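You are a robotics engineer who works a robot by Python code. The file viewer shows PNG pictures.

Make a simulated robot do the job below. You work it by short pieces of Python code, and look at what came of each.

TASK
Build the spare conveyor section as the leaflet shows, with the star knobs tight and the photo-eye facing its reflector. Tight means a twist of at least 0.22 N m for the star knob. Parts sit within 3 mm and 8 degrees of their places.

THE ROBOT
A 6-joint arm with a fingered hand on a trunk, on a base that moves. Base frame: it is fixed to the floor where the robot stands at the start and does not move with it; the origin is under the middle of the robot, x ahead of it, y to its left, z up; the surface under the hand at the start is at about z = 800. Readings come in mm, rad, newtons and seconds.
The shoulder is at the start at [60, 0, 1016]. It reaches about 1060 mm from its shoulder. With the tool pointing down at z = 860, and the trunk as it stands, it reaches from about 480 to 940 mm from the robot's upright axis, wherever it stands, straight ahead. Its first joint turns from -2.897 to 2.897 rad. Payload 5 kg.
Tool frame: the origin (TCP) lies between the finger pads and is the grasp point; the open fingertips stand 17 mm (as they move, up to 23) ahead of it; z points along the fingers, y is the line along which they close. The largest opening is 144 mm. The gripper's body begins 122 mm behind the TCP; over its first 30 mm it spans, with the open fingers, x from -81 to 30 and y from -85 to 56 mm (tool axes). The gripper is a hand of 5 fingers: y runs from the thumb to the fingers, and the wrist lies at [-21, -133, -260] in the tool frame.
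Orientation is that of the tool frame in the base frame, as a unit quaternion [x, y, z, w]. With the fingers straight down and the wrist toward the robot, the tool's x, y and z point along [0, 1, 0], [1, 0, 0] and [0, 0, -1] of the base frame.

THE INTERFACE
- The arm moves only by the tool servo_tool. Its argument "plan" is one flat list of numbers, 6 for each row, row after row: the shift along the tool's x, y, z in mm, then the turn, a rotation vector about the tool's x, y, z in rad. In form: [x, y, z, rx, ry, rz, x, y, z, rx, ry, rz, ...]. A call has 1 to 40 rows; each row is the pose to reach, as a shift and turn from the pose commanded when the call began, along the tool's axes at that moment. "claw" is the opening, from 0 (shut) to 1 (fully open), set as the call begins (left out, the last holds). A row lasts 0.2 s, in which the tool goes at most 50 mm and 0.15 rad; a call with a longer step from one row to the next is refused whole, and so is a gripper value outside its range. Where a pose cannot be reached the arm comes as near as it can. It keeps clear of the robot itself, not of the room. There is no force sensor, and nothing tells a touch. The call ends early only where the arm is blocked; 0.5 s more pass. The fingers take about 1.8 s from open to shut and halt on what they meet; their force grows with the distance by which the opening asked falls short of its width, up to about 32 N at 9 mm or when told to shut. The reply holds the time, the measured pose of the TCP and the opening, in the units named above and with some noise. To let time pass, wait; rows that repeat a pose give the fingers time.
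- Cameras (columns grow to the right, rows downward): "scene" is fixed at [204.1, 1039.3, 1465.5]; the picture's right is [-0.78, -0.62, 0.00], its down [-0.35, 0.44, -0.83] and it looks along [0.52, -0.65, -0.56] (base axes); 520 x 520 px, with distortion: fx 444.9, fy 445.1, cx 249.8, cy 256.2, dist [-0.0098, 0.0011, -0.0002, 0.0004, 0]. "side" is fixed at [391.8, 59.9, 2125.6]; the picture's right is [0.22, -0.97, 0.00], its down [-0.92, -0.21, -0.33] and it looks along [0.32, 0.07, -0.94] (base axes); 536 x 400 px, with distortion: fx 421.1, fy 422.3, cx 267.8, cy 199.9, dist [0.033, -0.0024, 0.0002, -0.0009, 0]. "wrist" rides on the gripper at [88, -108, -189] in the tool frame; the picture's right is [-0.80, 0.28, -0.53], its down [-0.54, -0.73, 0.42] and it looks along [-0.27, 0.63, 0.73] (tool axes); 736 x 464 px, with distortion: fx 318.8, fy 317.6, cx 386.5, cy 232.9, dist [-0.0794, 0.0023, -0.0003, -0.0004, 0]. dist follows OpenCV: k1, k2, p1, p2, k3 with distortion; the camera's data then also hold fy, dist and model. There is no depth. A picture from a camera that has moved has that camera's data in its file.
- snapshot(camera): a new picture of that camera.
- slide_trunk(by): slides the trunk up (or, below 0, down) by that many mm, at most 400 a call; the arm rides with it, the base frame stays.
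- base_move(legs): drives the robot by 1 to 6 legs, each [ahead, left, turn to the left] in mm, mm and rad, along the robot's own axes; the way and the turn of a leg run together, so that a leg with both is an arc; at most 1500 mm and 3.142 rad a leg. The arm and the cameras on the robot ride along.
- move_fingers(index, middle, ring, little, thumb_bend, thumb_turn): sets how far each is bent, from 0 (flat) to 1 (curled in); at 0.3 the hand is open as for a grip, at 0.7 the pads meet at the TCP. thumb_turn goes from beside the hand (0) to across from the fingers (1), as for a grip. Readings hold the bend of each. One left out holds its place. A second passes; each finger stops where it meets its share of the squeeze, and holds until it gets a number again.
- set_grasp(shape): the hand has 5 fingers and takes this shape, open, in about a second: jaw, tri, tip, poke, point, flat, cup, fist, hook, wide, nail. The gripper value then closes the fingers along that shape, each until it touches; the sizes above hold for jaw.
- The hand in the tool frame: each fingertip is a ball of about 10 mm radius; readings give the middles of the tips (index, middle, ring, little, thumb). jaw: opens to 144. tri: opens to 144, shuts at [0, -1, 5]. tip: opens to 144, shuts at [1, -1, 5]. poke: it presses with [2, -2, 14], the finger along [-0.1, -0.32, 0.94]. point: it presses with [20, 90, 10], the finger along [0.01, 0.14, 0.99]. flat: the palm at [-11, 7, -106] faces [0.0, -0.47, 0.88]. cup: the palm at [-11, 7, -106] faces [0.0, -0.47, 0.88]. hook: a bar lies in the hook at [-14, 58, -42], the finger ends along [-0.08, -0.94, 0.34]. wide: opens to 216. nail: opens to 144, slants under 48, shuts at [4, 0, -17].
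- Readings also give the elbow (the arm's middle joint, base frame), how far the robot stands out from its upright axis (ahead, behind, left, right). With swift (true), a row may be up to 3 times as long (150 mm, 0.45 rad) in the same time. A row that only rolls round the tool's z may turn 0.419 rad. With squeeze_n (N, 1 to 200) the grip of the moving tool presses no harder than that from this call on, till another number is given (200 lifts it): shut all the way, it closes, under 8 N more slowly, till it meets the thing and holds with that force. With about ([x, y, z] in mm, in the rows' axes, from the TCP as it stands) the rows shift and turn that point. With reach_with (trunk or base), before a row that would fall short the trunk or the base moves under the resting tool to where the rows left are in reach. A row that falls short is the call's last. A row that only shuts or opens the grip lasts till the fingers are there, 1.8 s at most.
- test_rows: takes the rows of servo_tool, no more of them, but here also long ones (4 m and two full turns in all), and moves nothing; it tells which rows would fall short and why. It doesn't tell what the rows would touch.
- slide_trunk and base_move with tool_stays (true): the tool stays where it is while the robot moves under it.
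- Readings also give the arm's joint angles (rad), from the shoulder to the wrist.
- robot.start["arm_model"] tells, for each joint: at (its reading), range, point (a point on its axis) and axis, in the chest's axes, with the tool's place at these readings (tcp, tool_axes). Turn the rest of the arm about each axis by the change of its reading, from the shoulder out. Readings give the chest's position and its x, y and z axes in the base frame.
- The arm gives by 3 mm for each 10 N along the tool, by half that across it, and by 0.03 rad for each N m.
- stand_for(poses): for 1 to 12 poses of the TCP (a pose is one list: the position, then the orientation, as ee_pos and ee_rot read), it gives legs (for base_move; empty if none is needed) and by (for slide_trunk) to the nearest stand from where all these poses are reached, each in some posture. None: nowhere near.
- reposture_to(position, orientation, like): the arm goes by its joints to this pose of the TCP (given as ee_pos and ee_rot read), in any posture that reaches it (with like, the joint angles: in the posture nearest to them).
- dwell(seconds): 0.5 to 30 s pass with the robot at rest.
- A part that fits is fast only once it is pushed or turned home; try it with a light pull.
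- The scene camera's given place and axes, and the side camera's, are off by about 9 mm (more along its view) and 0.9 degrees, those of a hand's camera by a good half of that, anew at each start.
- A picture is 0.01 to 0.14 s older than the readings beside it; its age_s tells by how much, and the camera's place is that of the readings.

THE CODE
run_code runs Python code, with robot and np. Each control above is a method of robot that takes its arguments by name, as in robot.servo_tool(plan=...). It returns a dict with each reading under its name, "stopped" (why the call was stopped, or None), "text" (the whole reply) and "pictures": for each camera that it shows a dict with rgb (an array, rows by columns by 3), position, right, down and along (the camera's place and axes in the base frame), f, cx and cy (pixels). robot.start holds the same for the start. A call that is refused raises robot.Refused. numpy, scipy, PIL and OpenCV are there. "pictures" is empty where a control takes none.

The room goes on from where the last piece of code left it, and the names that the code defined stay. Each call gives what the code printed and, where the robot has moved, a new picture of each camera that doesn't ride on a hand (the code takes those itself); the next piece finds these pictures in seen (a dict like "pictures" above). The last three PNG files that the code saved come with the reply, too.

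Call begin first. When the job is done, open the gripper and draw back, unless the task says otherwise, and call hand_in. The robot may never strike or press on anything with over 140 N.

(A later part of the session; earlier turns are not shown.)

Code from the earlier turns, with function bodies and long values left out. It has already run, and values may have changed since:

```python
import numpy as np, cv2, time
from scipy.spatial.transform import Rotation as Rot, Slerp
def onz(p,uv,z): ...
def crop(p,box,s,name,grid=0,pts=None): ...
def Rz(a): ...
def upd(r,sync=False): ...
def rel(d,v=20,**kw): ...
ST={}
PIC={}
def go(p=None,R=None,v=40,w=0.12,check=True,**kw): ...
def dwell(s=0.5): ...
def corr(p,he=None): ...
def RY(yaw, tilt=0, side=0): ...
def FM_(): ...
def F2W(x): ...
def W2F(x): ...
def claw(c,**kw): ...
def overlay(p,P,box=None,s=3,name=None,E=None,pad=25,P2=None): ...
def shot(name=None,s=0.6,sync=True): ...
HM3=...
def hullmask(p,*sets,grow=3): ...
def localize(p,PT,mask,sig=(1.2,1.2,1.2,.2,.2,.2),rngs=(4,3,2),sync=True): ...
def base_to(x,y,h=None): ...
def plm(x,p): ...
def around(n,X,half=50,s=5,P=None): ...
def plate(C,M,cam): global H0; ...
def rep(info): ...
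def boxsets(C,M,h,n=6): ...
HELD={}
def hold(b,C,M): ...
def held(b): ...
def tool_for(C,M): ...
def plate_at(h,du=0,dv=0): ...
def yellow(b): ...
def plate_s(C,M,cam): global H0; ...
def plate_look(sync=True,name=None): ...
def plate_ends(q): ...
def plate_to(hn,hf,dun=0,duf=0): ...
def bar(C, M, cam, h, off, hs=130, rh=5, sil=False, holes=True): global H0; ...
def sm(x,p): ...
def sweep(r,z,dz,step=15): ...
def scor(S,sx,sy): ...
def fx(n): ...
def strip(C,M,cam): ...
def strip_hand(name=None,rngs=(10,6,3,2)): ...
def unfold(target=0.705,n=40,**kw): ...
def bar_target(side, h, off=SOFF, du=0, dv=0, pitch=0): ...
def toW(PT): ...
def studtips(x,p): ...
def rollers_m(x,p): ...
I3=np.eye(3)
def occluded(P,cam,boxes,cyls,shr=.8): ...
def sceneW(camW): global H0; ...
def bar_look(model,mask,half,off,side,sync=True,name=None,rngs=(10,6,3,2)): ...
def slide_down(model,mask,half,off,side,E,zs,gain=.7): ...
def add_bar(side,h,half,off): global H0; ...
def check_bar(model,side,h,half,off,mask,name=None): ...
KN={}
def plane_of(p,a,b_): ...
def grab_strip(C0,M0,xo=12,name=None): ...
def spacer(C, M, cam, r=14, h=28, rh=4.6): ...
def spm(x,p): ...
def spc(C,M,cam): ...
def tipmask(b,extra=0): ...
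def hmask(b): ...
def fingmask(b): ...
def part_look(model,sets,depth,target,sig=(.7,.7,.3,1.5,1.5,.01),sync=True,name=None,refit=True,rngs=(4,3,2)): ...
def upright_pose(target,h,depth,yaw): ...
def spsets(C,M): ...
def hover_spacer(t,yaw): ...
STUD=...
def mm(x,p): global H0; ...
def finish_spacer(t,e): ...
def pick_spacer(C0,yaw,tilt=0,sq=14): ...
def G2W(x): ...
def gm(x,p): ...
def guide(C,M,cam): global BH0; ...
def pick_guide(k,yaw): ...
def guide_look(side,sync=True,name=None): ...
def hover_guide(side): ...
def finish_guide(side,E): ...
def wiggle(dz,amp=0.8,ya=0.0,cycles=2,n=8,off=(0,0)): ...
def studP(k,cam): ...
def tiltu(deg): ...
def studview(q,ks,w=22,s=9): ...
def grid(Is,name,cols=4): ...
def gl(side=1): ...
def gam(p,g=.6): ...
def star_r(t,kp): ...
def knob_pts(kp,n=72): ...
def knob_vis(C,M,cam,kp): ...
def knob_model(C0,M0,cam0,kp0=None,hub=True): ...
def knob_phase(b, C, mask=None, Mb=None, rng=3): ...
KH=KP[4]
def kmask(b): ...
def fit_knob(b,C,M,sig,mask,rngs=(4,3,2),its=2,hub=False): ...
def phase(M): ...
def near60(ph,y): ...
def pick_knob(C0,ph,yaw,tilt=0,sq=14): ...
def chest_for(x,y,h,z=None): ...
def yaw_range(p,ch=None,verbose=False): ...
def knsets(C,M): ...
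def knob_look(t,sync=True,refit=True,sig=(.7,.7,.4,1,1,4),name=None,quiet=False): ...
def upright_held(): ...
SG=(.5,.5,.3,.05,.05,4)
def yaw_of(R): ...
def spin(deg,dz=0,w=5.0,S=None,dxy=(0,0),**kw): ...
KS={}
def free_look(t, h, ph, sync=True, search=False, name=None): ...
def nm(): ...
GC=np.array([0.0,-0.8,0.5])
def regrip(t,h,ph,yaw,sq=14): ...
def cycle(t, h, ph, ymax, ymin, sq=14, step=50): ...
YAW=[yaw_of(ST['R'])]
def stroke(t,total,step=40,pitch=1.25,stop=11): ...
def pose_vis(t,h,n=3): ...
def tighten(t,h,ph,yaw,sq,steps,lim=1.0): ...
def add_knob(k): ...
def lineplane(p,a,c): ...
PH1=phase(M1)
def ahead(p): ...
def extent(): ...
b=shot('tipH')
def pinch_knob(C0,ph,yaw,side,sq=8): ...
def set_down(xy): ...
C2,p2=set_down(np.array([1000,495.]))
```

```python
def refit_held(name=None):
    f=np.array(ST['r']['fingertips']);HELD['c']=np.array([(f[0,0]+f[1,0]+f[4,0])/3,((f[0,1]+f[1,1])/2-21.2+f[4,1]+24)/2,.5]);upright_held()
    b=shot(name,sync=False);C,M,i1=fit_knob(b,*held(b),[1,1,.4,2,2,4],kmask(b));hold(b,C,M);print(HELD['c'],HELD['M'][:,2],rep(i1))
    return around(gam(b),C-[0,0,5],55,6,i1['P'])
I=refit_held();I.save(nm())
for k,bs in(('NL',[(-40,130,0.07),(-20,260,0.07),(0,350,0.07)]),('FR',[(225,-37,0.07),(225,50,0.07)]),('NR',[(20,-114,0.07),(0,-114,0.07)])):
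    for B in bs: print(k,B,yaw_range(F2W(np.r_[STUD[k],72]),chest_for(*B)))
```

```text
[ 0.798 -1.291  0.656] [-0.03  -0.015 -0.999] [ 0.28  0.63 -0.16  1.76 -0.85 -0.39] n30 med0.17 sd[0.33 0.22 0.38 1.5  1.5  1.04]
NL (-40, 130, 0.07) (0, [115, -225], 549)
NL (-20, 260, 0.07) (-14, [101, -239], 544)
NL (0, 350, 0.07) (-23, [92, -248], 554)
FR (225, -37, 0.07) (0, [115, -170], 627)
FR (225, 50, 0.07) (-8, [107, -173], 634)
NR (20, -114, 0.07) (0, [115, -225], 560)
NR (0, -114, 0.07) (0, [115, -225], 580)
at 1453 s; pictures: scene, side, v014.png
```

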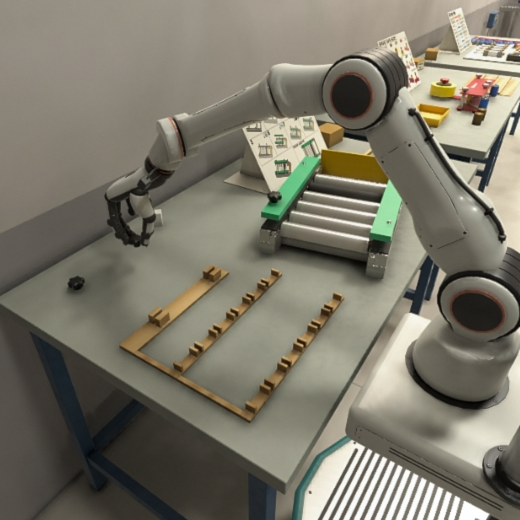

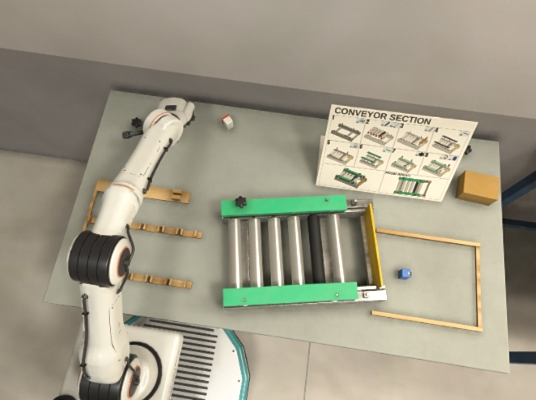

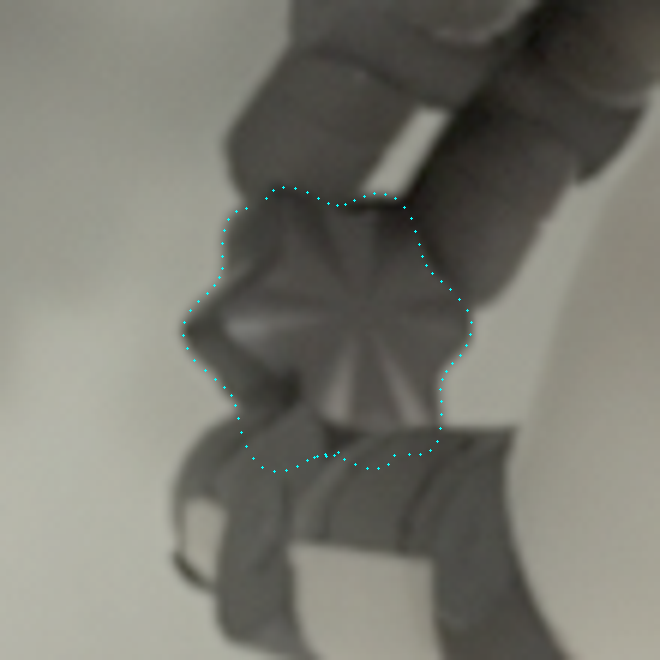

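```python
def place_knob(t,yaw):
    upright_held()
    go(*upright_pose(t,105,KH,(yaw+yaw_of(ST['R']))/2),v=20,w=.1,quiet=True)
    go(*upright_pose(t,95,KH,yaw),v=12,w=.1,quiet=True)
    go(*upright_pose(t,70,KH,yaw),v=10,quiet=True);q,P,e,lag=knob_look(t,sig=(.7,.7,.3,.05,.05,4));I=overlay(q,P,(0,0,736,464),1.5)
    for it in range(5):
        go(*upright_pose(t,59.5,KH,yaw),v=4,w=.02,quiet=True);q,P,e,lag=knob_look(t,sig=SG)
        if np.linalg.norm(e[:2])<.5:break
    for k in range(6):
        rel(FM_()@np.array([-.4*e[0],-.4*e[1],-2.2]),v=1.1,quiet=True);q,P,e,lag=knob_look(t,sync=False,sig=SG)
        if lag[2]>2.0:break
    YAW[0]=yaw;return q,P,e,lag,I
go([980,490,960],v=15,quiet=True);go([800,400,1015],v=20,quiet=True)
base_to(222,-37,0.074)
t=STUD['FR'];print(yaw_range(F2W(np.r_[t,72])))
q,P,e,lag,I=place_knob(t,104);I.save(nm())
```

```text
base None [227.7, -37.0, 0.083] [225.4, -37.4, 1013.7] [827.5, -29.3, 1015.8]
(0, [115, -165], 632)
slip [0.3 0.2 0.1] [ 0.  -0.   0.8] 30 0.27 loc [-1.5 -0.5  0.8] 317 0.39 | bottom [-3.6 -0.7 70.3] lean [-0.  -0.1] lag [0. 0. 0.] [0. 0. 0.]
slip [-0.3  0.3  0. ] [ 0.  -0.   0.7] 31 0.19 loc [-0.4 -0.2  1.2] 321 0.31 | bottom [ 1.6  0.9 59.6] lean [-0. -0.] lag [0. 0. 0.] [0. 0. 0.]
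slip [-0.  -0.2  0.1] [ 0. -0. -1.] 31 0.23 loc [-0.3 -0.2  0.3] 315 0.29 | bottom [-0.1 -0.3 59.8] lean [-0.1 -0.1] lag [0. 0. 0.] [0. 0. 0.]
slip [-0.1 -0.1  0.1] [ 0.  -0.   0.1] 31 0.29 loc [0.2 0.7 2.4] 313 0.32 | bottom [-1.1  0.1 57.5] lean [-0.  -0.1] lag [-0.1  1.1  0.1] [ 0.02  0.02 -0.01]
slip [ 0.3 -0.9  0.3] [ 0.  -0.   0.2] 32 0.22 loc [-1.7  0.8  0.8] 306 0.27 | bottom [ 1.1 -0.2 55.6] lean [ 0.1 -0.1] lag [0.2 0.2 0.6] [ 0.12  0.02 -0.02]
slip [-0.3 -0.2  0.1] [ 0.  -0.   0.6] 29 0.23 loc [-0.3  0.8  1.1] 302 0.28 | bottom [ 0.9  0.2 54.8] lean [0.3 0.1] lag [0.3 0.1 2.1] [ 0.29  0.22 -0.16]
at 1474 s; pictures: scene, side, v015.png
```

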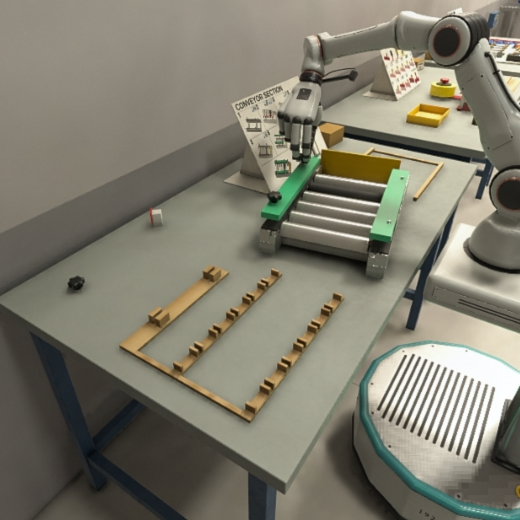

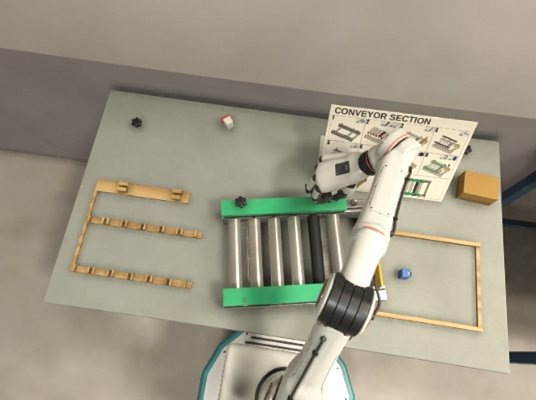

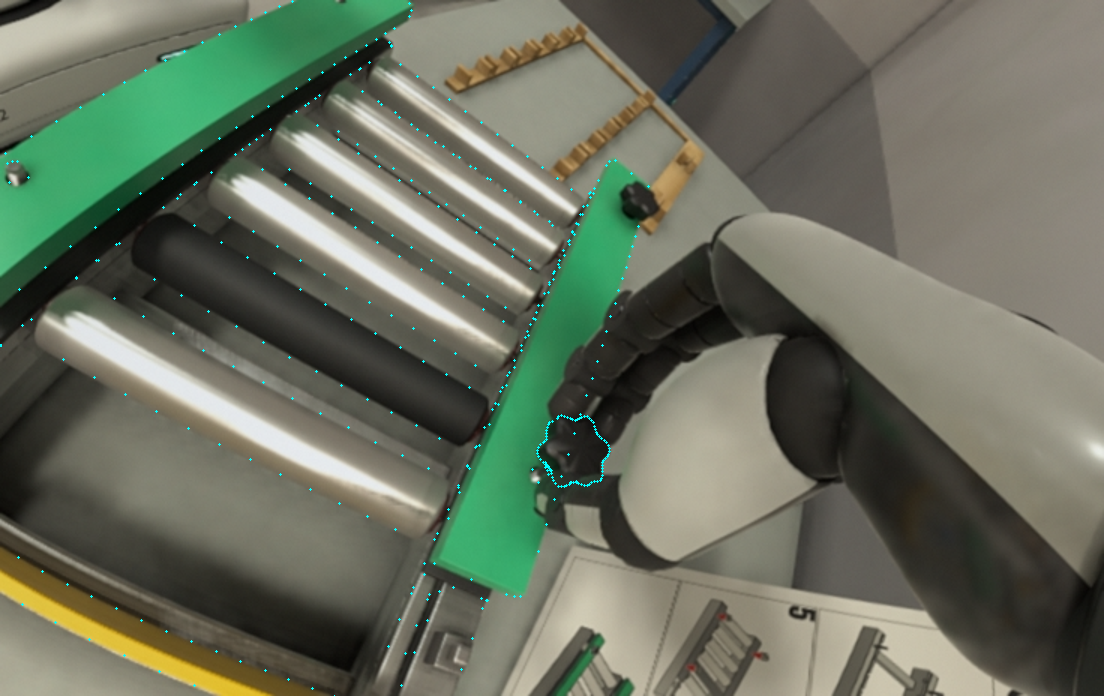

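```python
wiggle(0,amp=1.3,cycles=2,n=10,off=(-.6,0));q,P,e,lag=knob_look(t,sync=False,sig=SG)
rel([0,0,-1.2],v=1,quiet=True);q,P,e,lag=knob_look(t,sync=False,sig=SG)
overlay(gam(q),P,(300,220,460,380),5,nm())
```

```text
slip [-0.2 -0.   0. ] [ 0.  -0.  -0.8] 29 0.27 loc [-0.3  0.8  1.1] 304 0.28 | bottom [ 0.8  0.1 54.6] lean [ 0.3 -0. ] lag [ 0.1 -0.5  1.9] [ 0.34  0.15 -0.13]
slip [-0.2  0.   0.1] [ 0.  -0.   0.6] 31 0.33 loc [-0.2  0.9  1.2] 304 0.3 | bottom [ 0.8  0.4 54.6] lean [0.3 0. ] lag [ 0.3 -0.4  3.2] [ 0.31  0.16 -0.12]
at 1480 s; pictures: scene, side, v016.png
```

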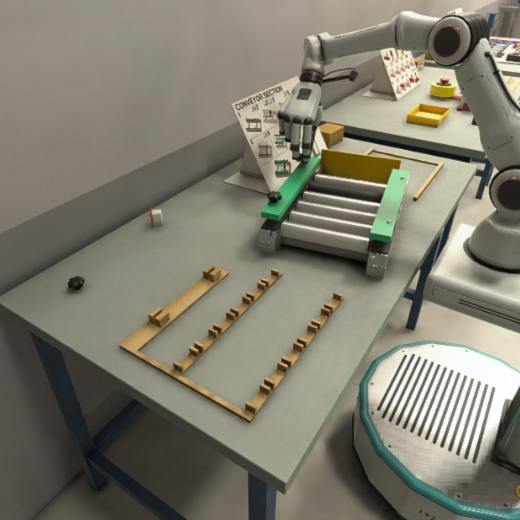

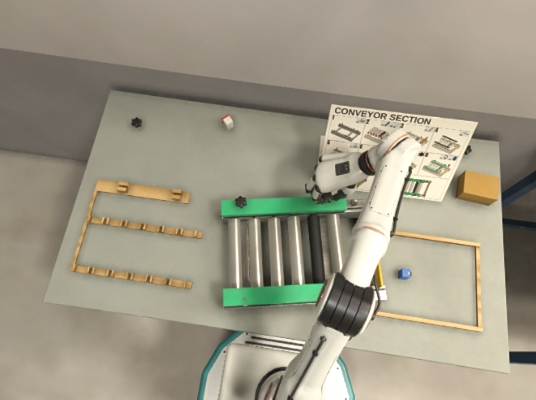

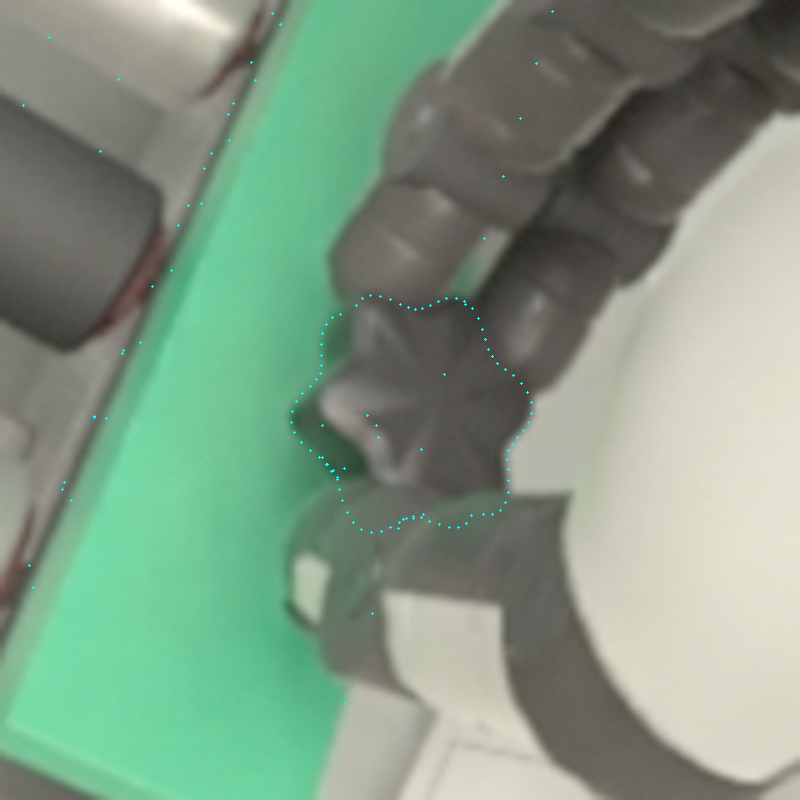

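```python
def first_stroke(t,total):
    for k in range(int(total/50)):
        spin(-50,-0.17,S=F2W(np.r_[t,0]));YAW[0]-=50;print(round(YAW[0]),end=' ');q,P,e,lag=knob_look(t,sync=False,sig=(.5,.5,.3,.05,.05,8))
        if np.linalg.norm(e[:2])>3.5 or np.linalg.norm(lag[:2])>3.5:raise RuntimeError('off')
    rel([0,0,lag[2]+3],v=1.5,quiet=True);q,P,e2,lag=knob_look(t,sync=False,sig=SG)
    ok=lag[2]<-1.5
    rel([0,0,-3],v=1.5,quiet=True);print('engaged',ok)
    return ok,phase(held(q)[1])
rel([0,0,.8],v=1,quiet=True)
ok,ph=first_stroke(t,250)
```

```text
54 slip [-0.1  0.3 -0. ] [ 0.  -0.   2.2] 30 0.23 loc [ 1.1 -0.   0. ] 207 0.21 | bottom [ 0.4  0.2 53.6] lean [0.1 0.4] lag [ 0.3 -0.   1.5] [ 0.11  0.48 -0.16]
4 slip [ 0.6  0.7 -0.1] [ 0.  -0.  -1.1] 27 0.24 loc [ 1.5 -1.1 -0.6] 116 0.19 | bottom [-0.2  0.8 52.9] lean [0.7 0.1] lag [ 0.2 -0.1  0.9] [0.69 0.24 0.07]
-46 slip [ 0.4 -0.  -0. ] [-0.  -0.   0.3] 29 0.26 loc [ 0.4 -2.2  0.4] 92 0.24 | bottom [-0.2  0.6 52.8] lean [0.2 0.3] lag [-0.2  0.3  0.9] [ 0.16  0.23 -0.04]
-96 slip [ 1.1 -0.1  0. ] [-0.  -0.   1.2] 28 0.22 loc [-1.4 -0.7  0. ] 133 0.26 | bottom [-0.1  1.5 52.8] lean [ 0.2 -0.1] lag [-0.3  0.9  1.2] [ 0.15 -0.08 -0.04]
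-146 slip [-1.2 -0.9  0. ] [-0.  0.  1.] 30 0.35 loc [-1.1 -0.5  0. ] 196 0.28 | bottom [ 0.   0.8 52.5] lean [ 0.5 -0.1] lag [0.  0.1 1. ] [ 0.4   0.04 -0.04]
slip [ 0.4 -0.1  0.2] [ 0.  -0.   0.7] 30 0.35 loc [-0.6 -0.6 -0.4] 196 0.27 | bottom [-0.4  1.2 53.1] lean [0.6 0.1] lag [ 0.1  0.8 -2.2] [ 0.42  0.23 -0.03]
engaged True
at 1497 s; pictures: scene, side
```

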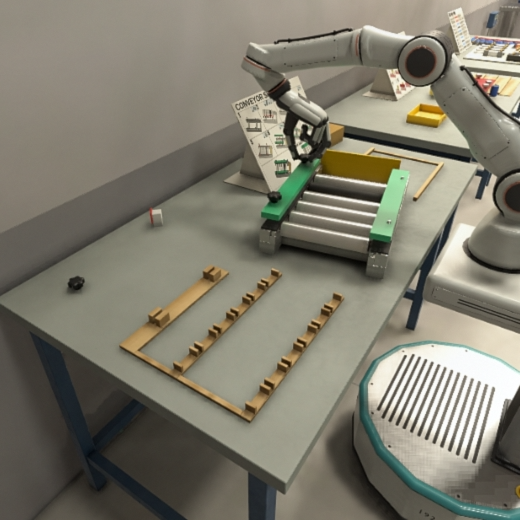

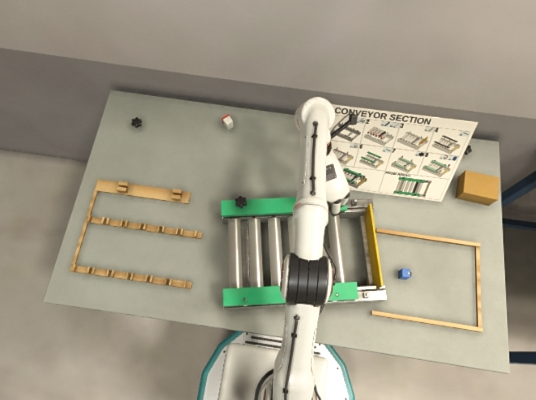

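```python
def stroke(t,total,step=40,pitch=1.25,stop=10):
    done=0;S=F2W(np.r_[t,0]);tot=0;log=[]
    while done<total-1:
        d=min(step,total-done);M0=HELD['M'].copy()
        spin(-d,-pitch*d/360,S=S);done+=d
        q,P,e,lag=knob_look(t,sync=False,sig=(.5,.5,.3,.05,.05,10),quiet=True)
        sl=np.degrees(Rot.from_matrix(M0.T@HELD['M']).as_rotvec())[2];lr=np.degrees(Rot.from_matrix(q['tR']@ST['R'].T).as_rotvec());tot+=sl
        log.append('%.0f/%.1f/%.1f'%(tot,lr[2],np.linalg.norm(lag[:2])))
        if abs(sl)>stop or tot>17 or lr[2]>.8 or np.linalg.norm(lag[:2])>2.8 or abs(lag[2])>4: print('  slip/yawlag/side:',*log,'STOP',lag.round(1));return q,P,done,True
    print('  slip/yawlag/side:',*log);return q,P,done,False
def run_down(t,h,ph,ymax,ymin,tot,n=8):
    ims=[]
    for k in range(n):
        h0=h;h,ph,dfc,st,I=cycle(t,max(h,48.8),ph,ymax,ymin,step=50 if tot<950 else 25);ims.append(I);tot+=(max(h0,48.8)-h)/1.25*360;print('h %.1f total %.0f'%(h,tot))
        if st or abs(dfc)>20:break
    return h,ph,tot,ims
claw(0.36);dwell(.5);q,P,e,ph=free_look(t,53,ph)
h,ph,tot,ims=run_down(t,53.1,ph,106,-155,250);grid(ims,nm())
```

```text
free knob [ 0.3  1.1 53.3] phase -141.7 79 0.32 loc [-1.9 -0.1  0.1] 196 0.3
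free knob [ 0.1  0.5 53.1] phase -141.8 79 0.15 loc [-0.9  0.9  0.8] 290 0.29
free knob [ 0.4  0.2 53.5] phase -141.6 79 0.14 loc [0.  0.3 0.5] 295 0.32
grip 22.6 [ 17.5  20.3 -25.6]
  slip/yawlag/side: 4/0.1/0.1 2/-0.1/1.2 5/0.4/1.5 7/0.5/1.3 6/0.1/1.7 9/0.2/1.9
free knob [ 0.   0.7 51.3] phase -26.0 79 0.35 loc [-1.2 -1.4 -1.2] 202 0.27
turned 253.34982068443384 deficit 9
h 52.3 total 494
free knob [ 0.3  0.4 52.5] phase -27.0 81 0.23 loc [-1.3  0.   0.9] 296 0.37
free knob [ 0.2  0.5 52.2] phase -26.3 81 0.16 loc [0.1 2.1 0.6] 295 0.34
grip 22.9 [ 17.8  20.3 -25.8]
  slip/yawlag/side: 4/0.3/0.7 3/0.1/1.0 4/0.2/1.4 8/0.6/1.6 7/0.1/1.9
free knob [ 0.1  0.8 50.6] phase 93.9 77 0.29 loc [-1.3 -1.6 -0.6] 205 0.3
turned 248.99390893474882 deficit 9
h 51.4 total 734
free knob [ 0.   0.5 51.3] phase 93.5 81 0.18 loc [-0.2  0.5  0.8] 287 0.33
free knob [ 0.4  0.2 51.7] phase 93.7 81 0.13 loc [0.6 0.3 0.6] 295 0.34
grip 21.3 [ 18.8  20.8 -25.4]
  slip/yawlag/side: 4/-0.1/0.5 2/0.1/0.3 5/0.1/1.2 7/0.3/0.9 5/-0.1/1.7
free knob [ 0.2  0.8 49.5] phase -145.8 80 0.36 loc [-1.6 -0.6 -0.2] 200 0.29
turned 248.8654681425872 deficit 9
h 50.6 total 974
free knob [ 0.2  0.2 50.9] phase -147.0 82 0.22 loc [0.6 1.6 0.3] 290 0.34
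free knob [ 0.2  0.4 50.7] phase -147.3 82 0.22 loc [-0.  -0.1  1. ] 300 0.34
grip 24.9 [ 18.9  21.1 -26.1]
  slip/yawlag/side: 6/0.1/0.8 6/0.0/0.5 6/0.1/0.6 4/0.3/0.9 5/0.4/0.8 6/0.2/1.2 8/0.4/1.2 12/0.5/1.6 11/0.3/1.6 11/0.0/2.1
free knob [ 0.2  0.8 48.7] phase -24.6 81 0.45 loc [-1.  -0.1 -0.4] 202 0.26
turned 249.17987800825085 deficit 12
h 49.8 total 1211
free knob [ 0.4 -0.  50.5] phase -25.1 81 0.17 loc [-0.9  1.1 -0.8] 288 0.35
free knob [ 0.3  0.1 50.4] phase -25.2 79 0.21 loc [-1.1 -0.1  0.6] 296 0.33
grip 22.4 [ 17.9  21.6 -25.4]
  slip/yawlag/side: 5/-0.1/0.5 5/-0.0/0.5 8/-0.1/0.6 6/0.1/1.0 5/0.1/1.3 6/0.3/1.8 7/0.2/1.2 9/0.3/1.1 8/-0.0/1.7 11/0.1/2.0
free knob [ 0.9  1.6 50.1] phase 93.9 79 0.24 loc [-2.9 -1.2 -0.5] 199 0.26
turned 250 deficit 9
h 48.9 total 1452
free knob [ 0.4 -0.1 49.7] phase 94.5 82 0.15 loc [-0.4  1.6  0.3] 285 0.36
free knob [ 0.3  0.1 49.4] phase 94.4 80 0.2 loc [-0.4 -0.2  0.5] 291 0.32
grip 24.6 [ 18.8  21.4 -25.5]
  slip/yawlag/side: 8/0.4/1.0 11/0.3/1.2 15/0.6/1.4 20/0.8/1.7 STOP [ 0.7  1.6 -1. ]
free knob [-0.1  0.5 48.4] phase 15.1 80 0.2 loc [ 1.3 -1.7 -0.8] 97 0.2
turned 100 deficit 21
h 48.7 total 1531
at 1688 s; pictures: scene, side, v017.png
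```

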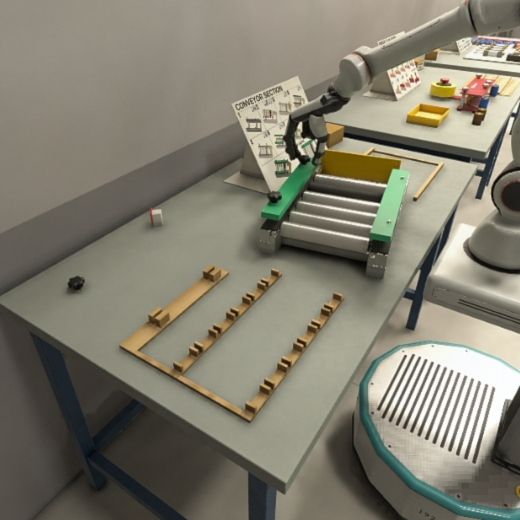

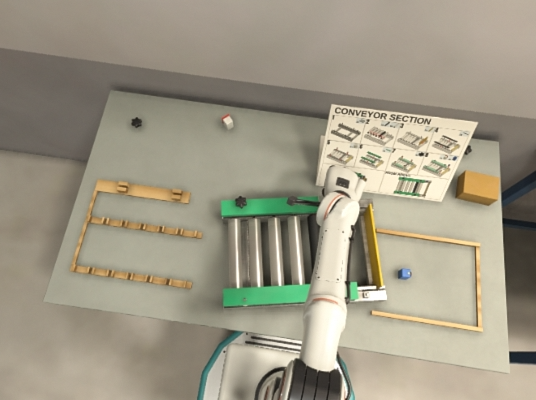

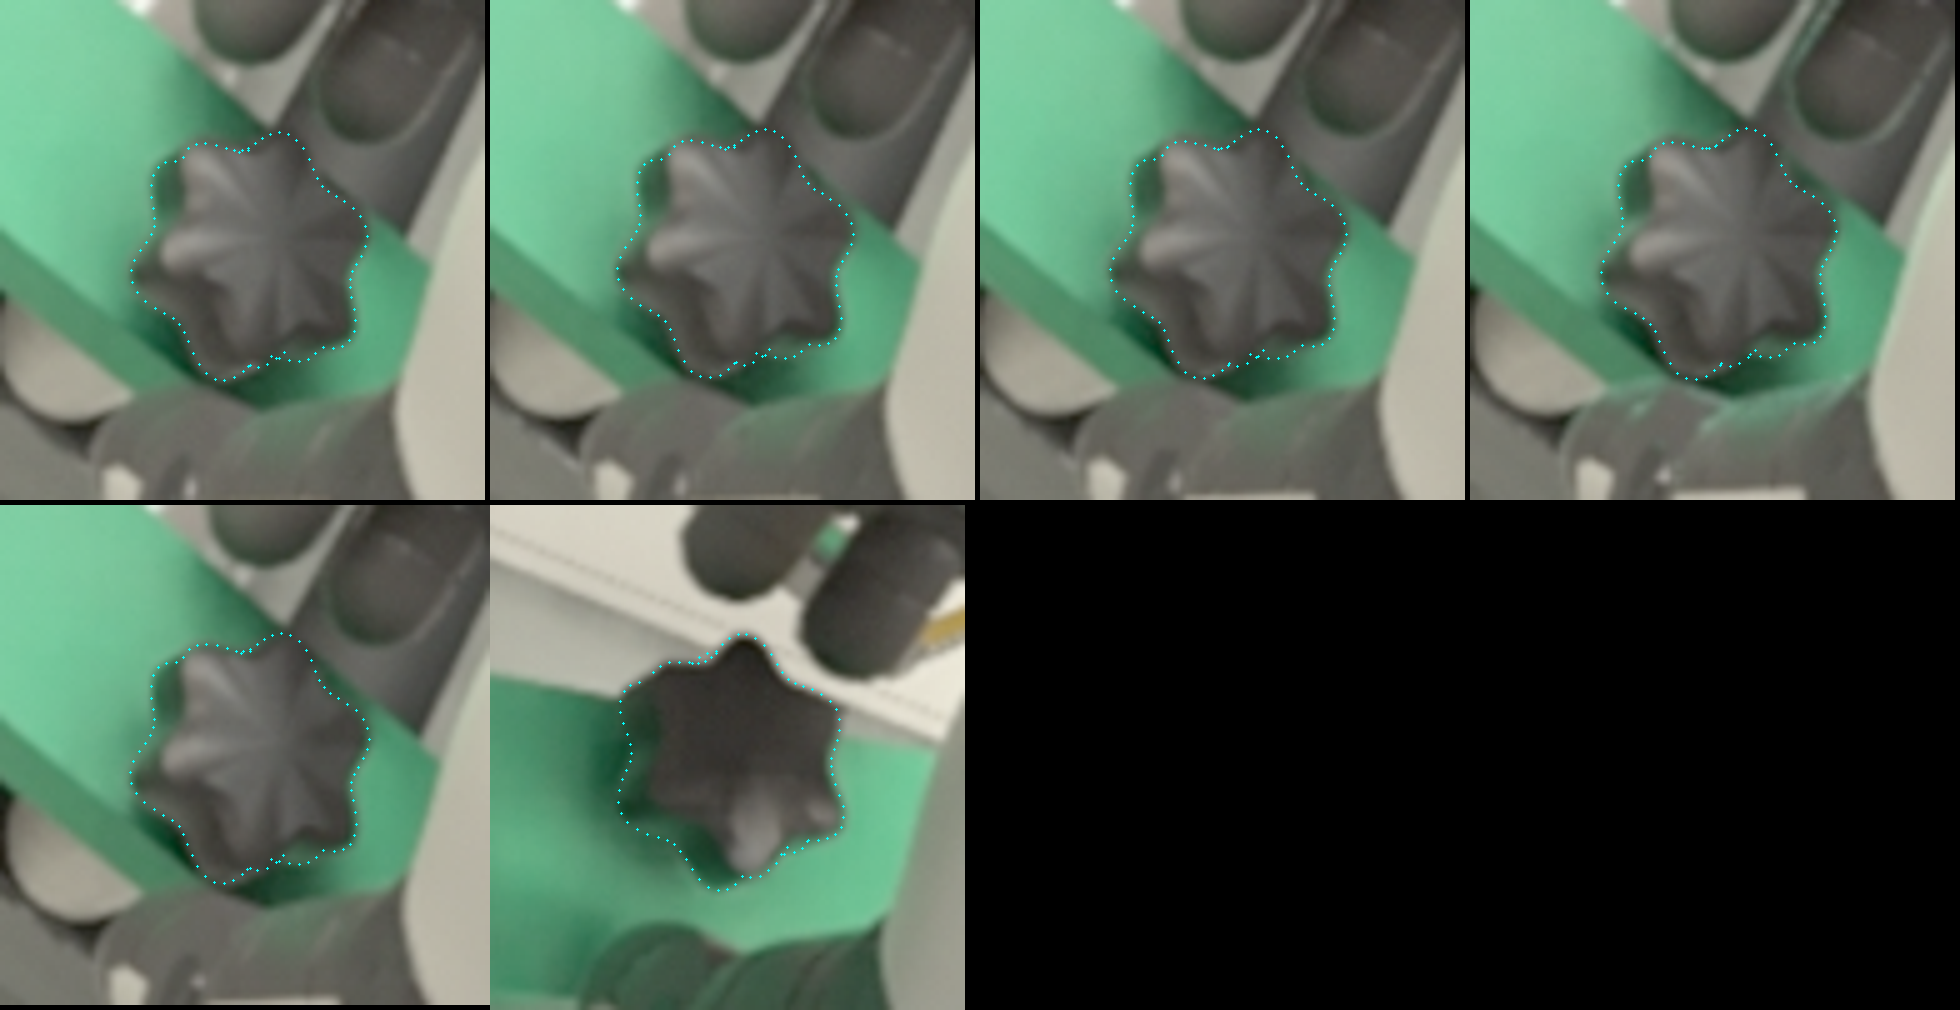

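```python
ph=tighten(t,48.8,ph,45,28,[6]*8,lim=0.95)
```

```text
free knob [ 0.3  0.3 48.9] phase 15.0 82 0.16 loc [ 0.5  0.5 -2. ] 198 0.27
free knob [ 0.1  0.3 48.5] phase 14.8 83 0.11 loc [ 0.3  1.9 -0.5] 195 0.26
grip 22.0 [ 18.8  23.  -22.6]
  start [ 0.16  0.09 -0.11  0.17 -0.1   0.43]
  turned 6 lag [-0.22  0.53  0.15 -0.   -0.09  0.45] tips [ 13.5  17.2 -11.6  22.6  -1.9 -23.5]
  turned 12 lag [-0.24  0.64  0.07  0.3   0.05  0.76] tips [ 13.3  18.4 -12.8  22.8  -1.3 -23.5]
  turned 18 lag [0.17 0.27 0.06 0.15 0.03 0.86] tips [ 13.5  19.4 -12.9  22.4  -0.4 -22.5]
  turned 24 lag [ 0.06  0.82 -0.13  0.23  0.29  1.03] tips [ 12.2  19.4 -13.6  21.1  -0.4 -22.5]
  turned 30 lag [ 0.04  0.84  0.29  0.15 -0.05  0.81] tips [ 12.5  18.8 -12.4  22.3  -0.2 -22.7]
  turned 36 lag [ 0.19  0.93 -0.38  0.43 -0.14  0.92] tips [ 12.7  18.7 -12.4  22.3  -0.8 -22. ]
  turned 42 lag [ 0.89  1.04 -0.5   0.51 -0.27  1.13] tips [ 11.7  19.1 -12.4  22.3  -0.1 -23.4]
  turned 48 lag [ 0.41  0.7  -0.36  0.74 -0.47  1.01] tips [ 11.7  19.1 -11.8  22.9  -0.1 -23.4]
  free [ 0.28 -1.55  0.77  0.7  -0.5   0.19] => torque 0.48 Nm
free knob [ 0.1  0.6 48.1] phase -27.5 78 0.18 loc [-0.3 -0.5 -1.1] 107 0.27
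  knob turned 42.3
at 1710 s; pictures: scene, side
```

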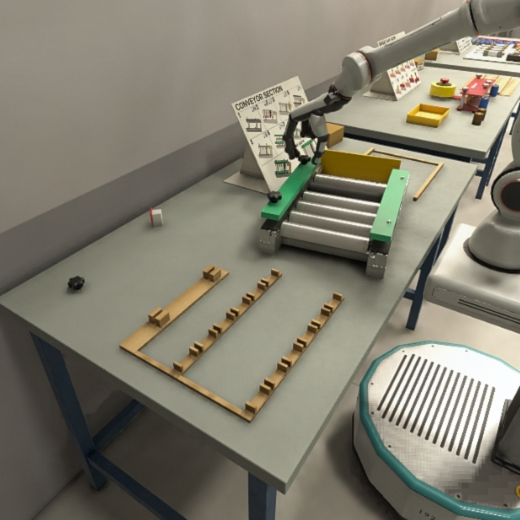

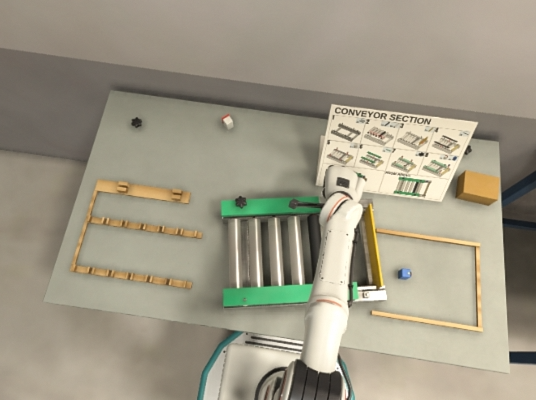

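```python
KS['FR']=ph;add_knob('FR')
rel([0,0,30],v=10,quiet=True);go([830,-30,1010],RY(10),v=20,quiet=True)
base_to(190,400,0.074)
go([960,630,950],RY(14),v=25,quiet=True);go([1010,650,890],v=20,quiet=True);b=shot()
C1,M1,i=fit_knob(b,KN[1],Rz(PH1),[4,4,.5,.1,.1,6],kmask(b),rngs=(6,4,2));print(C1,phase(M1),rep(i))
ims=pick_knob(C1,phase(M1),14);ims.append(refit_held());grid(ims,nm())
```

```text
base None [192.2, 407.4, 0.062] [193.5, 407.2, 1014.9] [794.3, 408.2, 1010.8]
[1028.251  655.06   820.13 ] 11.628472075786615 [-0.41  0.   -0.35  0.   -0.   -2.04] n84 med0.16 sd[0.26 0.19 0.46 0.1  0.1  0.66]
[1028.722  654.541  820.064] 11.403596908849002 [ 0.36 -0.6  -0.07 -0.01  0.   -0.22] n80 med0.22 sd[0.32 0.26 0.59 0.2  0.2  0.62]
[1026.819  655.906  820.391] 12.221409124118198 [-1.6   1.71  0.33  0.   -0.05  0.82] n80 med0.14 sd[0.26 0.22 0.43 0.2  0.2  0.57]
23.1 [[11.9, 18.3, 6.0], [-12.6, 19.0, 5.5], [-35.1, -7.6, -93.2], [-52.0, -8.2, -99.9], [0.0, -26.0, 4.3]]
[-0.275 -2.394  1.607] [-2.11 -0.19 -0.53  0.22  0.09  1.71] n25 med0.41 sd[0.48 0.37 0.65 0.93 0.98 1.27]
[-0.118 -1.436  1.554] [-0.024 -0.039 -0.999] [ 0.96  0.12  0.06  0.78 -2.44 -1.44] n31 med0.15 sd[0.39 0.28 0.56 1.78 2.14 1.11]
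[ 0.263 -1.89   0.621] [-0.031 -0.018 -0.999] [ 0.39  0.49 -0.12  1.78 -1.05 -0.19] n31 med0.15 sd[0.31 0.22 0.38 1.34 1.53 1.01]
at 1732 s; pictures: scene, side, v018.png
```

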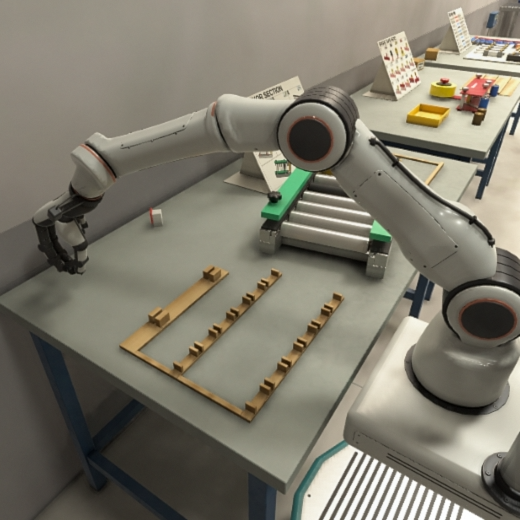

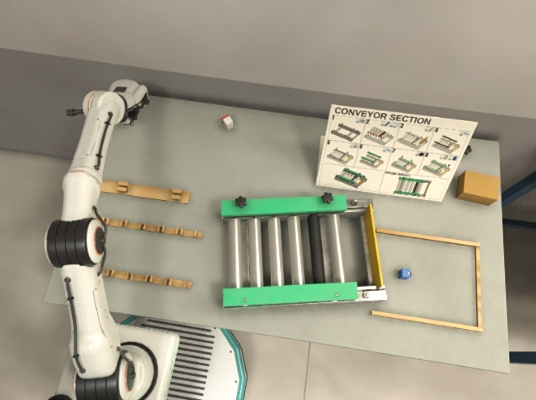

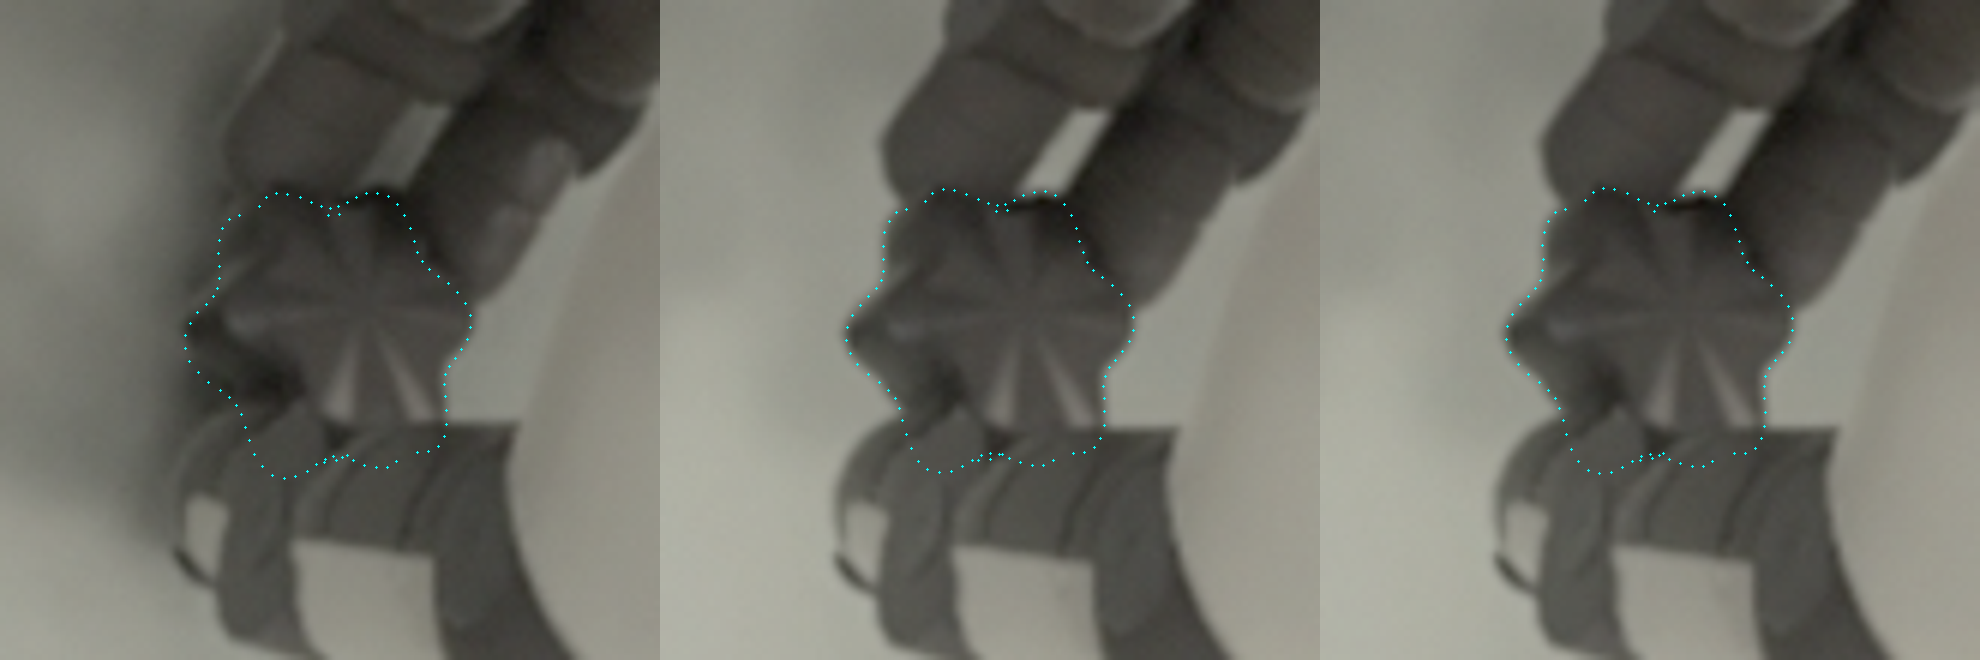

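```python
go([1000,640,960],v=15,quiet=True);go([760,330,1015],RY(0),v=20,quiet=True)
base_to(10,360,0.0)
t=STUD['NL'];print(yaw_range(F2W(np.r_[t,72])))
q,P,e,lag,I=place_knob(t,84);I.save(nm())
```

```text
base None [6.2, 366.8, -0.004] [7.3, 365.8, 1014.5] [566.1, 253.0, 1017.5]
(-24, [91, -249], 557)
slip [ 0.9  0.1 -0. ] [-0.  -0.  -0.9] 29 0.32 loc [-1.4 -0.2 -0.6] 100 0.22 | bottom [-2.  -0.9 69.4] lean [0.3 0. ] lag [0. 0. 0.] [0. 0. 0.]
slip [ 0.1 -0.2 -0.1] [-0.  -0.  -0.5] 26 0.22 loc [-1.3  0.5  0.7] 110 0.23 | bottom [-1.   0.8 58.6] lean [-0.2 -0.2] lag [0. 0. 0.] [0. 0. 0.]
slip [ 0.  -0.1 -0.1] [-0. -0. -0.] 29 0.2 loc [-1.1  0.9  0.7] 111 0.24 | bottom [ 0.2 -0.5 59.4] lean [-0.  -0.2] lag [0. 0. 0.] [0. 0. 0.]
slip [-0.   0.3 -0.2] [-0.  -0.  -0.1] 25 0.15 loc [-0.3  0.1  0.7] 111 0.25 | bottom [-0.3  0.6 59.7] lean [0.3 0.1] lag [0. 0. 0.] [0. 0. 0.]
slip [-0.  -0.1 -0.1] [-0.   0.   1.2] 28 0.19 loc [-1.5  1.  -0.1] 112 0.26 | bottom [ 1.  -0.5 59.9] lean [-0.1 -0.1] lag [0. 0. 0.] [0. 0. 0.]
slip [ 0.1 -0.2 -0.1] [-0.  -0.   0.1] 26 0.22 loc [-1.8  0.6  0.2] 110 0.25 | bottom [-0.4 -0.3 59.2] lean [-0.1 -0.1] lag [0. 0. 0.] [0. 0. 0.]
slip [ 0.  -0.1 -0.1] [-0. -0.  0.] 26 0.21 loc [-1.   0.9  1.5] 112 0.28 | bottom [-0.1 -0.6 57.4] lean [-0.2 -0.2] lag [-0.4 -0.2  0.3] [-0.02 -0.1   0.02]
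slip [ 0.7 -0.4  0. ] [-0.  -0.  -1.7] 29 0.25 loc [-0.3  0.4  1. ] 111 0.26 | bottom [ 0.1 -2.3 55. ] lean [-0.1  0.1] lag [-1.4 -0.5  0.1] [ 0.03  0.14 -0.01]
slip [ 0.1 -0.2 -0.1] [-0.  -0.   0.4] 29 0.2 loc [-1.6  1.6  0.5] 111 0.31 | bottom [ 0.2 -2.4 54.9] lean [-0.2  0. ] lag [-2.2 -0.7  2.1] [-0.09  0.1  -0.03]
at 1757 s; pictures: scene, side, v019.png
```

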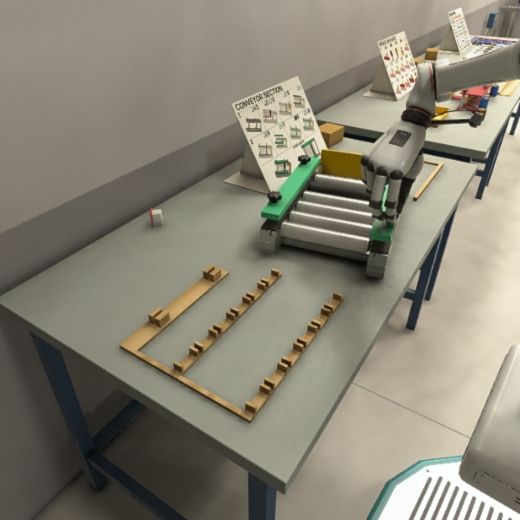

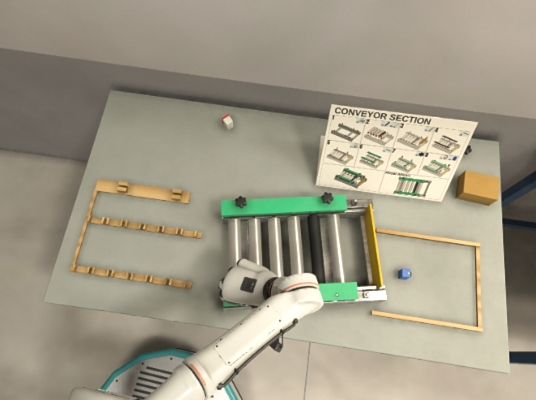

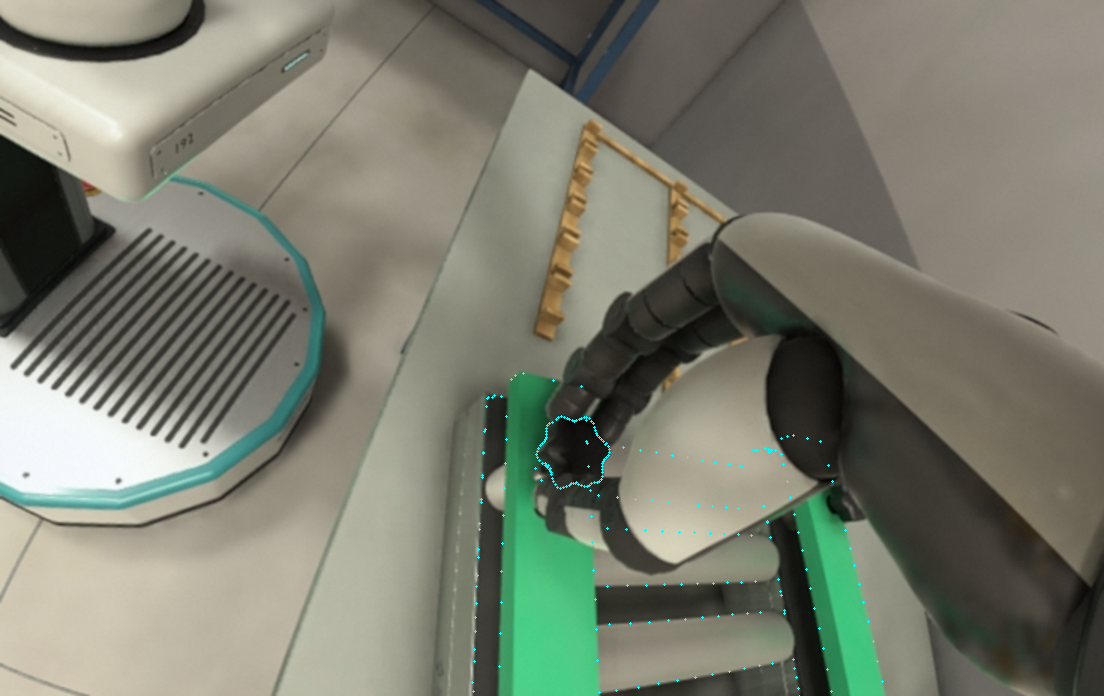

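```python
KOFF=np.zeros(2)
def Saxis(t): return F2W(np.r_[t+KOFF,0])
def first_stroke(t,total,e,lag):
    global KOFF
    KOFF=e[:2].copy();rel([lag[0]*.9,lag[1]*.9,lag[2]-2.2],v=1.5,quiet=True)
    for k in range(int(total/50)):
        spin(-50,-0.17,S=Saxis(t));YAW[0]-=50;print(round(YAW[0]),end=' ');q,P,e,lag=knob_look(t,sync=False,sig=(.5,.5,.3,.05,.05,8))
        if np.linalg.norm(e[:2])>3.5 or np.linalg.norm(lag[:2])>4:raise RuntimeError('off')
    rel([0,0,lag[2]+3],v=1.5,quiet=True);q,P,e2,lag=knob_look(t,sync=False,sig=SG)
    ok=lag[2]<-1.5
    rel([0,0,-3],v=1.5,quiet=True);print('engaged',ok)
    return ok,phase(held(q)[1])
def free_look(t,h,ph,sync=True,search=False,name=None):
    global KOFF
    b=shot(name,sync=False);C0=F2W(np.r_[t,h+KH]);M0=Rz(ph)
    q,i2=localize(b,sceneW(b['position']),HM3|kmask(b)|hullmask(b,*knsets(C0,M0)),sync=sync)
    if search: ph=near60(knob_phase(q,C0,kmask(q))[0],ph);M0=Rz(ph)
    C,M,i=fit_knob(q,C0,M0,[1.5,1.5,.6,.2,.2,6],kmask(q))
    e=W2F(C)-np.r_[t,KH];print('free knob',e.round(1),'phase',round(phase(M),1),i['n'],i['med'],'loc',i2['x'][:3].round(1),i2['n'],i2['med'])
    if sync: KOFF=e[:2].copy()
    return q,i['P'],e,phase(M)
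def regrip(t,h,ph,yaw,sq=14):
    R=RY(yaw);C=F2W(np.r_[t+KOFF,h+KH])
    go(C-R@GC,R,v=3,w=.1,quiet=True);q,P,e,ph=free_look(t,h,ph);C=F2W(np.r_[t+KOFF,h+KH])
    if np.linalg.norm(q['tp']-(C-R@GC))>.9: go(C-R@GC,R,v=3,w=.1,quiet=True)
    claw(0,squeeze_n=sq);r=dwell(.5);print('grip',r['width'],np.array(r['fingertips'])[[0,1,4],1])
    b=shot(sync=False);q,i2=localize(b,sceneW(b['position']),HM3|kmask(b)|hullmask(b,*knsets(C,I3)),sync=False)
    hold(q,C,Rz(ph));HELD['c']=.5*(HELD['c']+(C-ST['p'])@ST['R'])
    return ph
def stroke(t,total,step=40,pitch=1.25,stop=10):
    done=0;S=Saxis(t);tot=0;log=[]
    while done<total-1:
        d=min(step,total-done);M0=HELD['M'].copy()
        spin(-d,-pitch*d/360,S=S);done+=d
        q,P,e,lag=knob_look(t,sync=False,sig=(.5,.5,.3,.05,.05,10),quiet=True)
        sl=np.degrees(Rot.from_matrix(M0.T@HELD['M']).as_rotvec())[2];lr=np.degrees(Rot.from_matrix(q['tR']@ST['R'].T).as_rotvec());tot+=sl
        log.append('%.0f/%.1f/%.1f'%(tot,lr[2],np.linalg.norm(lag[:2])))
        if abs(sl)>stop or tot>17 or lr[2]>.9 or np.linalg.norm(lag[:2])>4.2 or abs(lag[2])>4: print('  slip/yawlag/side:',*log,'STOP',lag.round(1));return q,P,done,True
    print('  slip/yawlag/side:',*log);return q,P,done,False
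def cycle(t,h,ph,ymax,ymin,sq=14,step=50):
    y0=min(near60(ph,ymax-26),ymax);spin(y0-YAW[0],0,w=7,S=Saxis(t));YAW[0]=y0
    q,P,e,ph=free_look(t,h,ph)
    ph=regrip(t,h,ph,y0,sq)
    q,P,done,st=stroke(t,y0-ymin,step);YAW[0]=y0-done
    claw(0.36);dwell(.5)
    q,P,e,ph2=free_look(t,h-1.25*done/360,ph-done,search=True)
    dfc=(ph2-(ph-done)+10)%60-10;print('turned',done,'deficit %.0f'%dfc)
    return h-1.25*(done-max(0,dfc))/360,ph2,dfc,st,overlay(gam(q),P,None,4)
def tighten(t,h,ph,yaw,sq,steps,lim=1.0):
    y0=near60(ph-30,yaw);spin(y0-YAW[0],0,w=7,S=Saxis(t));YAW[0]=y0
    q,P,e,ph=free_look(t,h,ph);ph=regrip(t,h,ph,y0,sq);a0=pose_vis(t,h);print('  start',a0.round(2));done=0;S=Saxis(t)
    for d in steps:
        spin(-d,0,w=2,S=S);dwell(.5);done+=d;YAW[0]-=d;a=pose_vis(t,h);f=np.array(ST['r']['fingertips'])
        print('  turned',done,'lag',a.round(2),'tips',f[[0,1,4],:2].ravel())
        if a[5]>lim or np.linalg.norm(a[:2])>4.5:break
    claw(0.36);dwell(.8);a1=pose_vis(t,h);print('  free',a1.round(2),'=> torque %.2f Nm'%(np.radians(a[5]-a1[5])/.03))
    q,P,e,ph2=free_look(t,h,ph-done/2,search=True);ph2=near60(ph2,ph-done+15);print('  knob turned %.1f'%(ph-ph2))
    return ph2
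ok,ph=first_stroke(t,300,e,lag)
```

```text
34 slip [ 0.1  0.6 -0.2] [-0.  -0.   1.3] 30 0.24 loc [-0.  -0.2  0.3] 119 0.32 | bottom [-0.7 -2.7 55.1] lean [0.3 0.7] lag [-0.9  0.4  2.3] [0.21 0.69 0.17]
-16 slip [ 0.5  0.5 -0.1] [-0.  -0.   0.9] 21 0.16 loc [-0.  -0.9  0.8] 154 0.32 | bottom [-1.8 -1.  54.7] lean [-0.   0.3] lag [-0.4  2.3  2. ] [-0.03  0.19  0.  ]
-66 slip [ 0.4 -0.2  0.2] [0.  0.  0.5] 25 0.15 loc [ 2.2  0.6 -0.3] 328 0.24 | bottom [-0.8  2.4 54. ] lean [-0.1  0.6] lag [3.4 2.9 1.8] [-0.31  0.4   0.35]
Traceback (most recent call last):
  File "code163", line 60, in <module>
    ok,ph=first_stroke(t,300,e,lag)
          ~~~~~~~~~~~~^^^^^^^^^^^^^
  File "code163", line 9, in first_stroke
    if np.linalg.norm(e[:2])>3.5 or np.linalg.norm(lag[:2])>4:raise RuntimeError('off')
                                                              ^^^^^^^^^^^^^^^^^^^^^^^^^
RuntimeError: off
at 1767 s; pictures: scene, side
```

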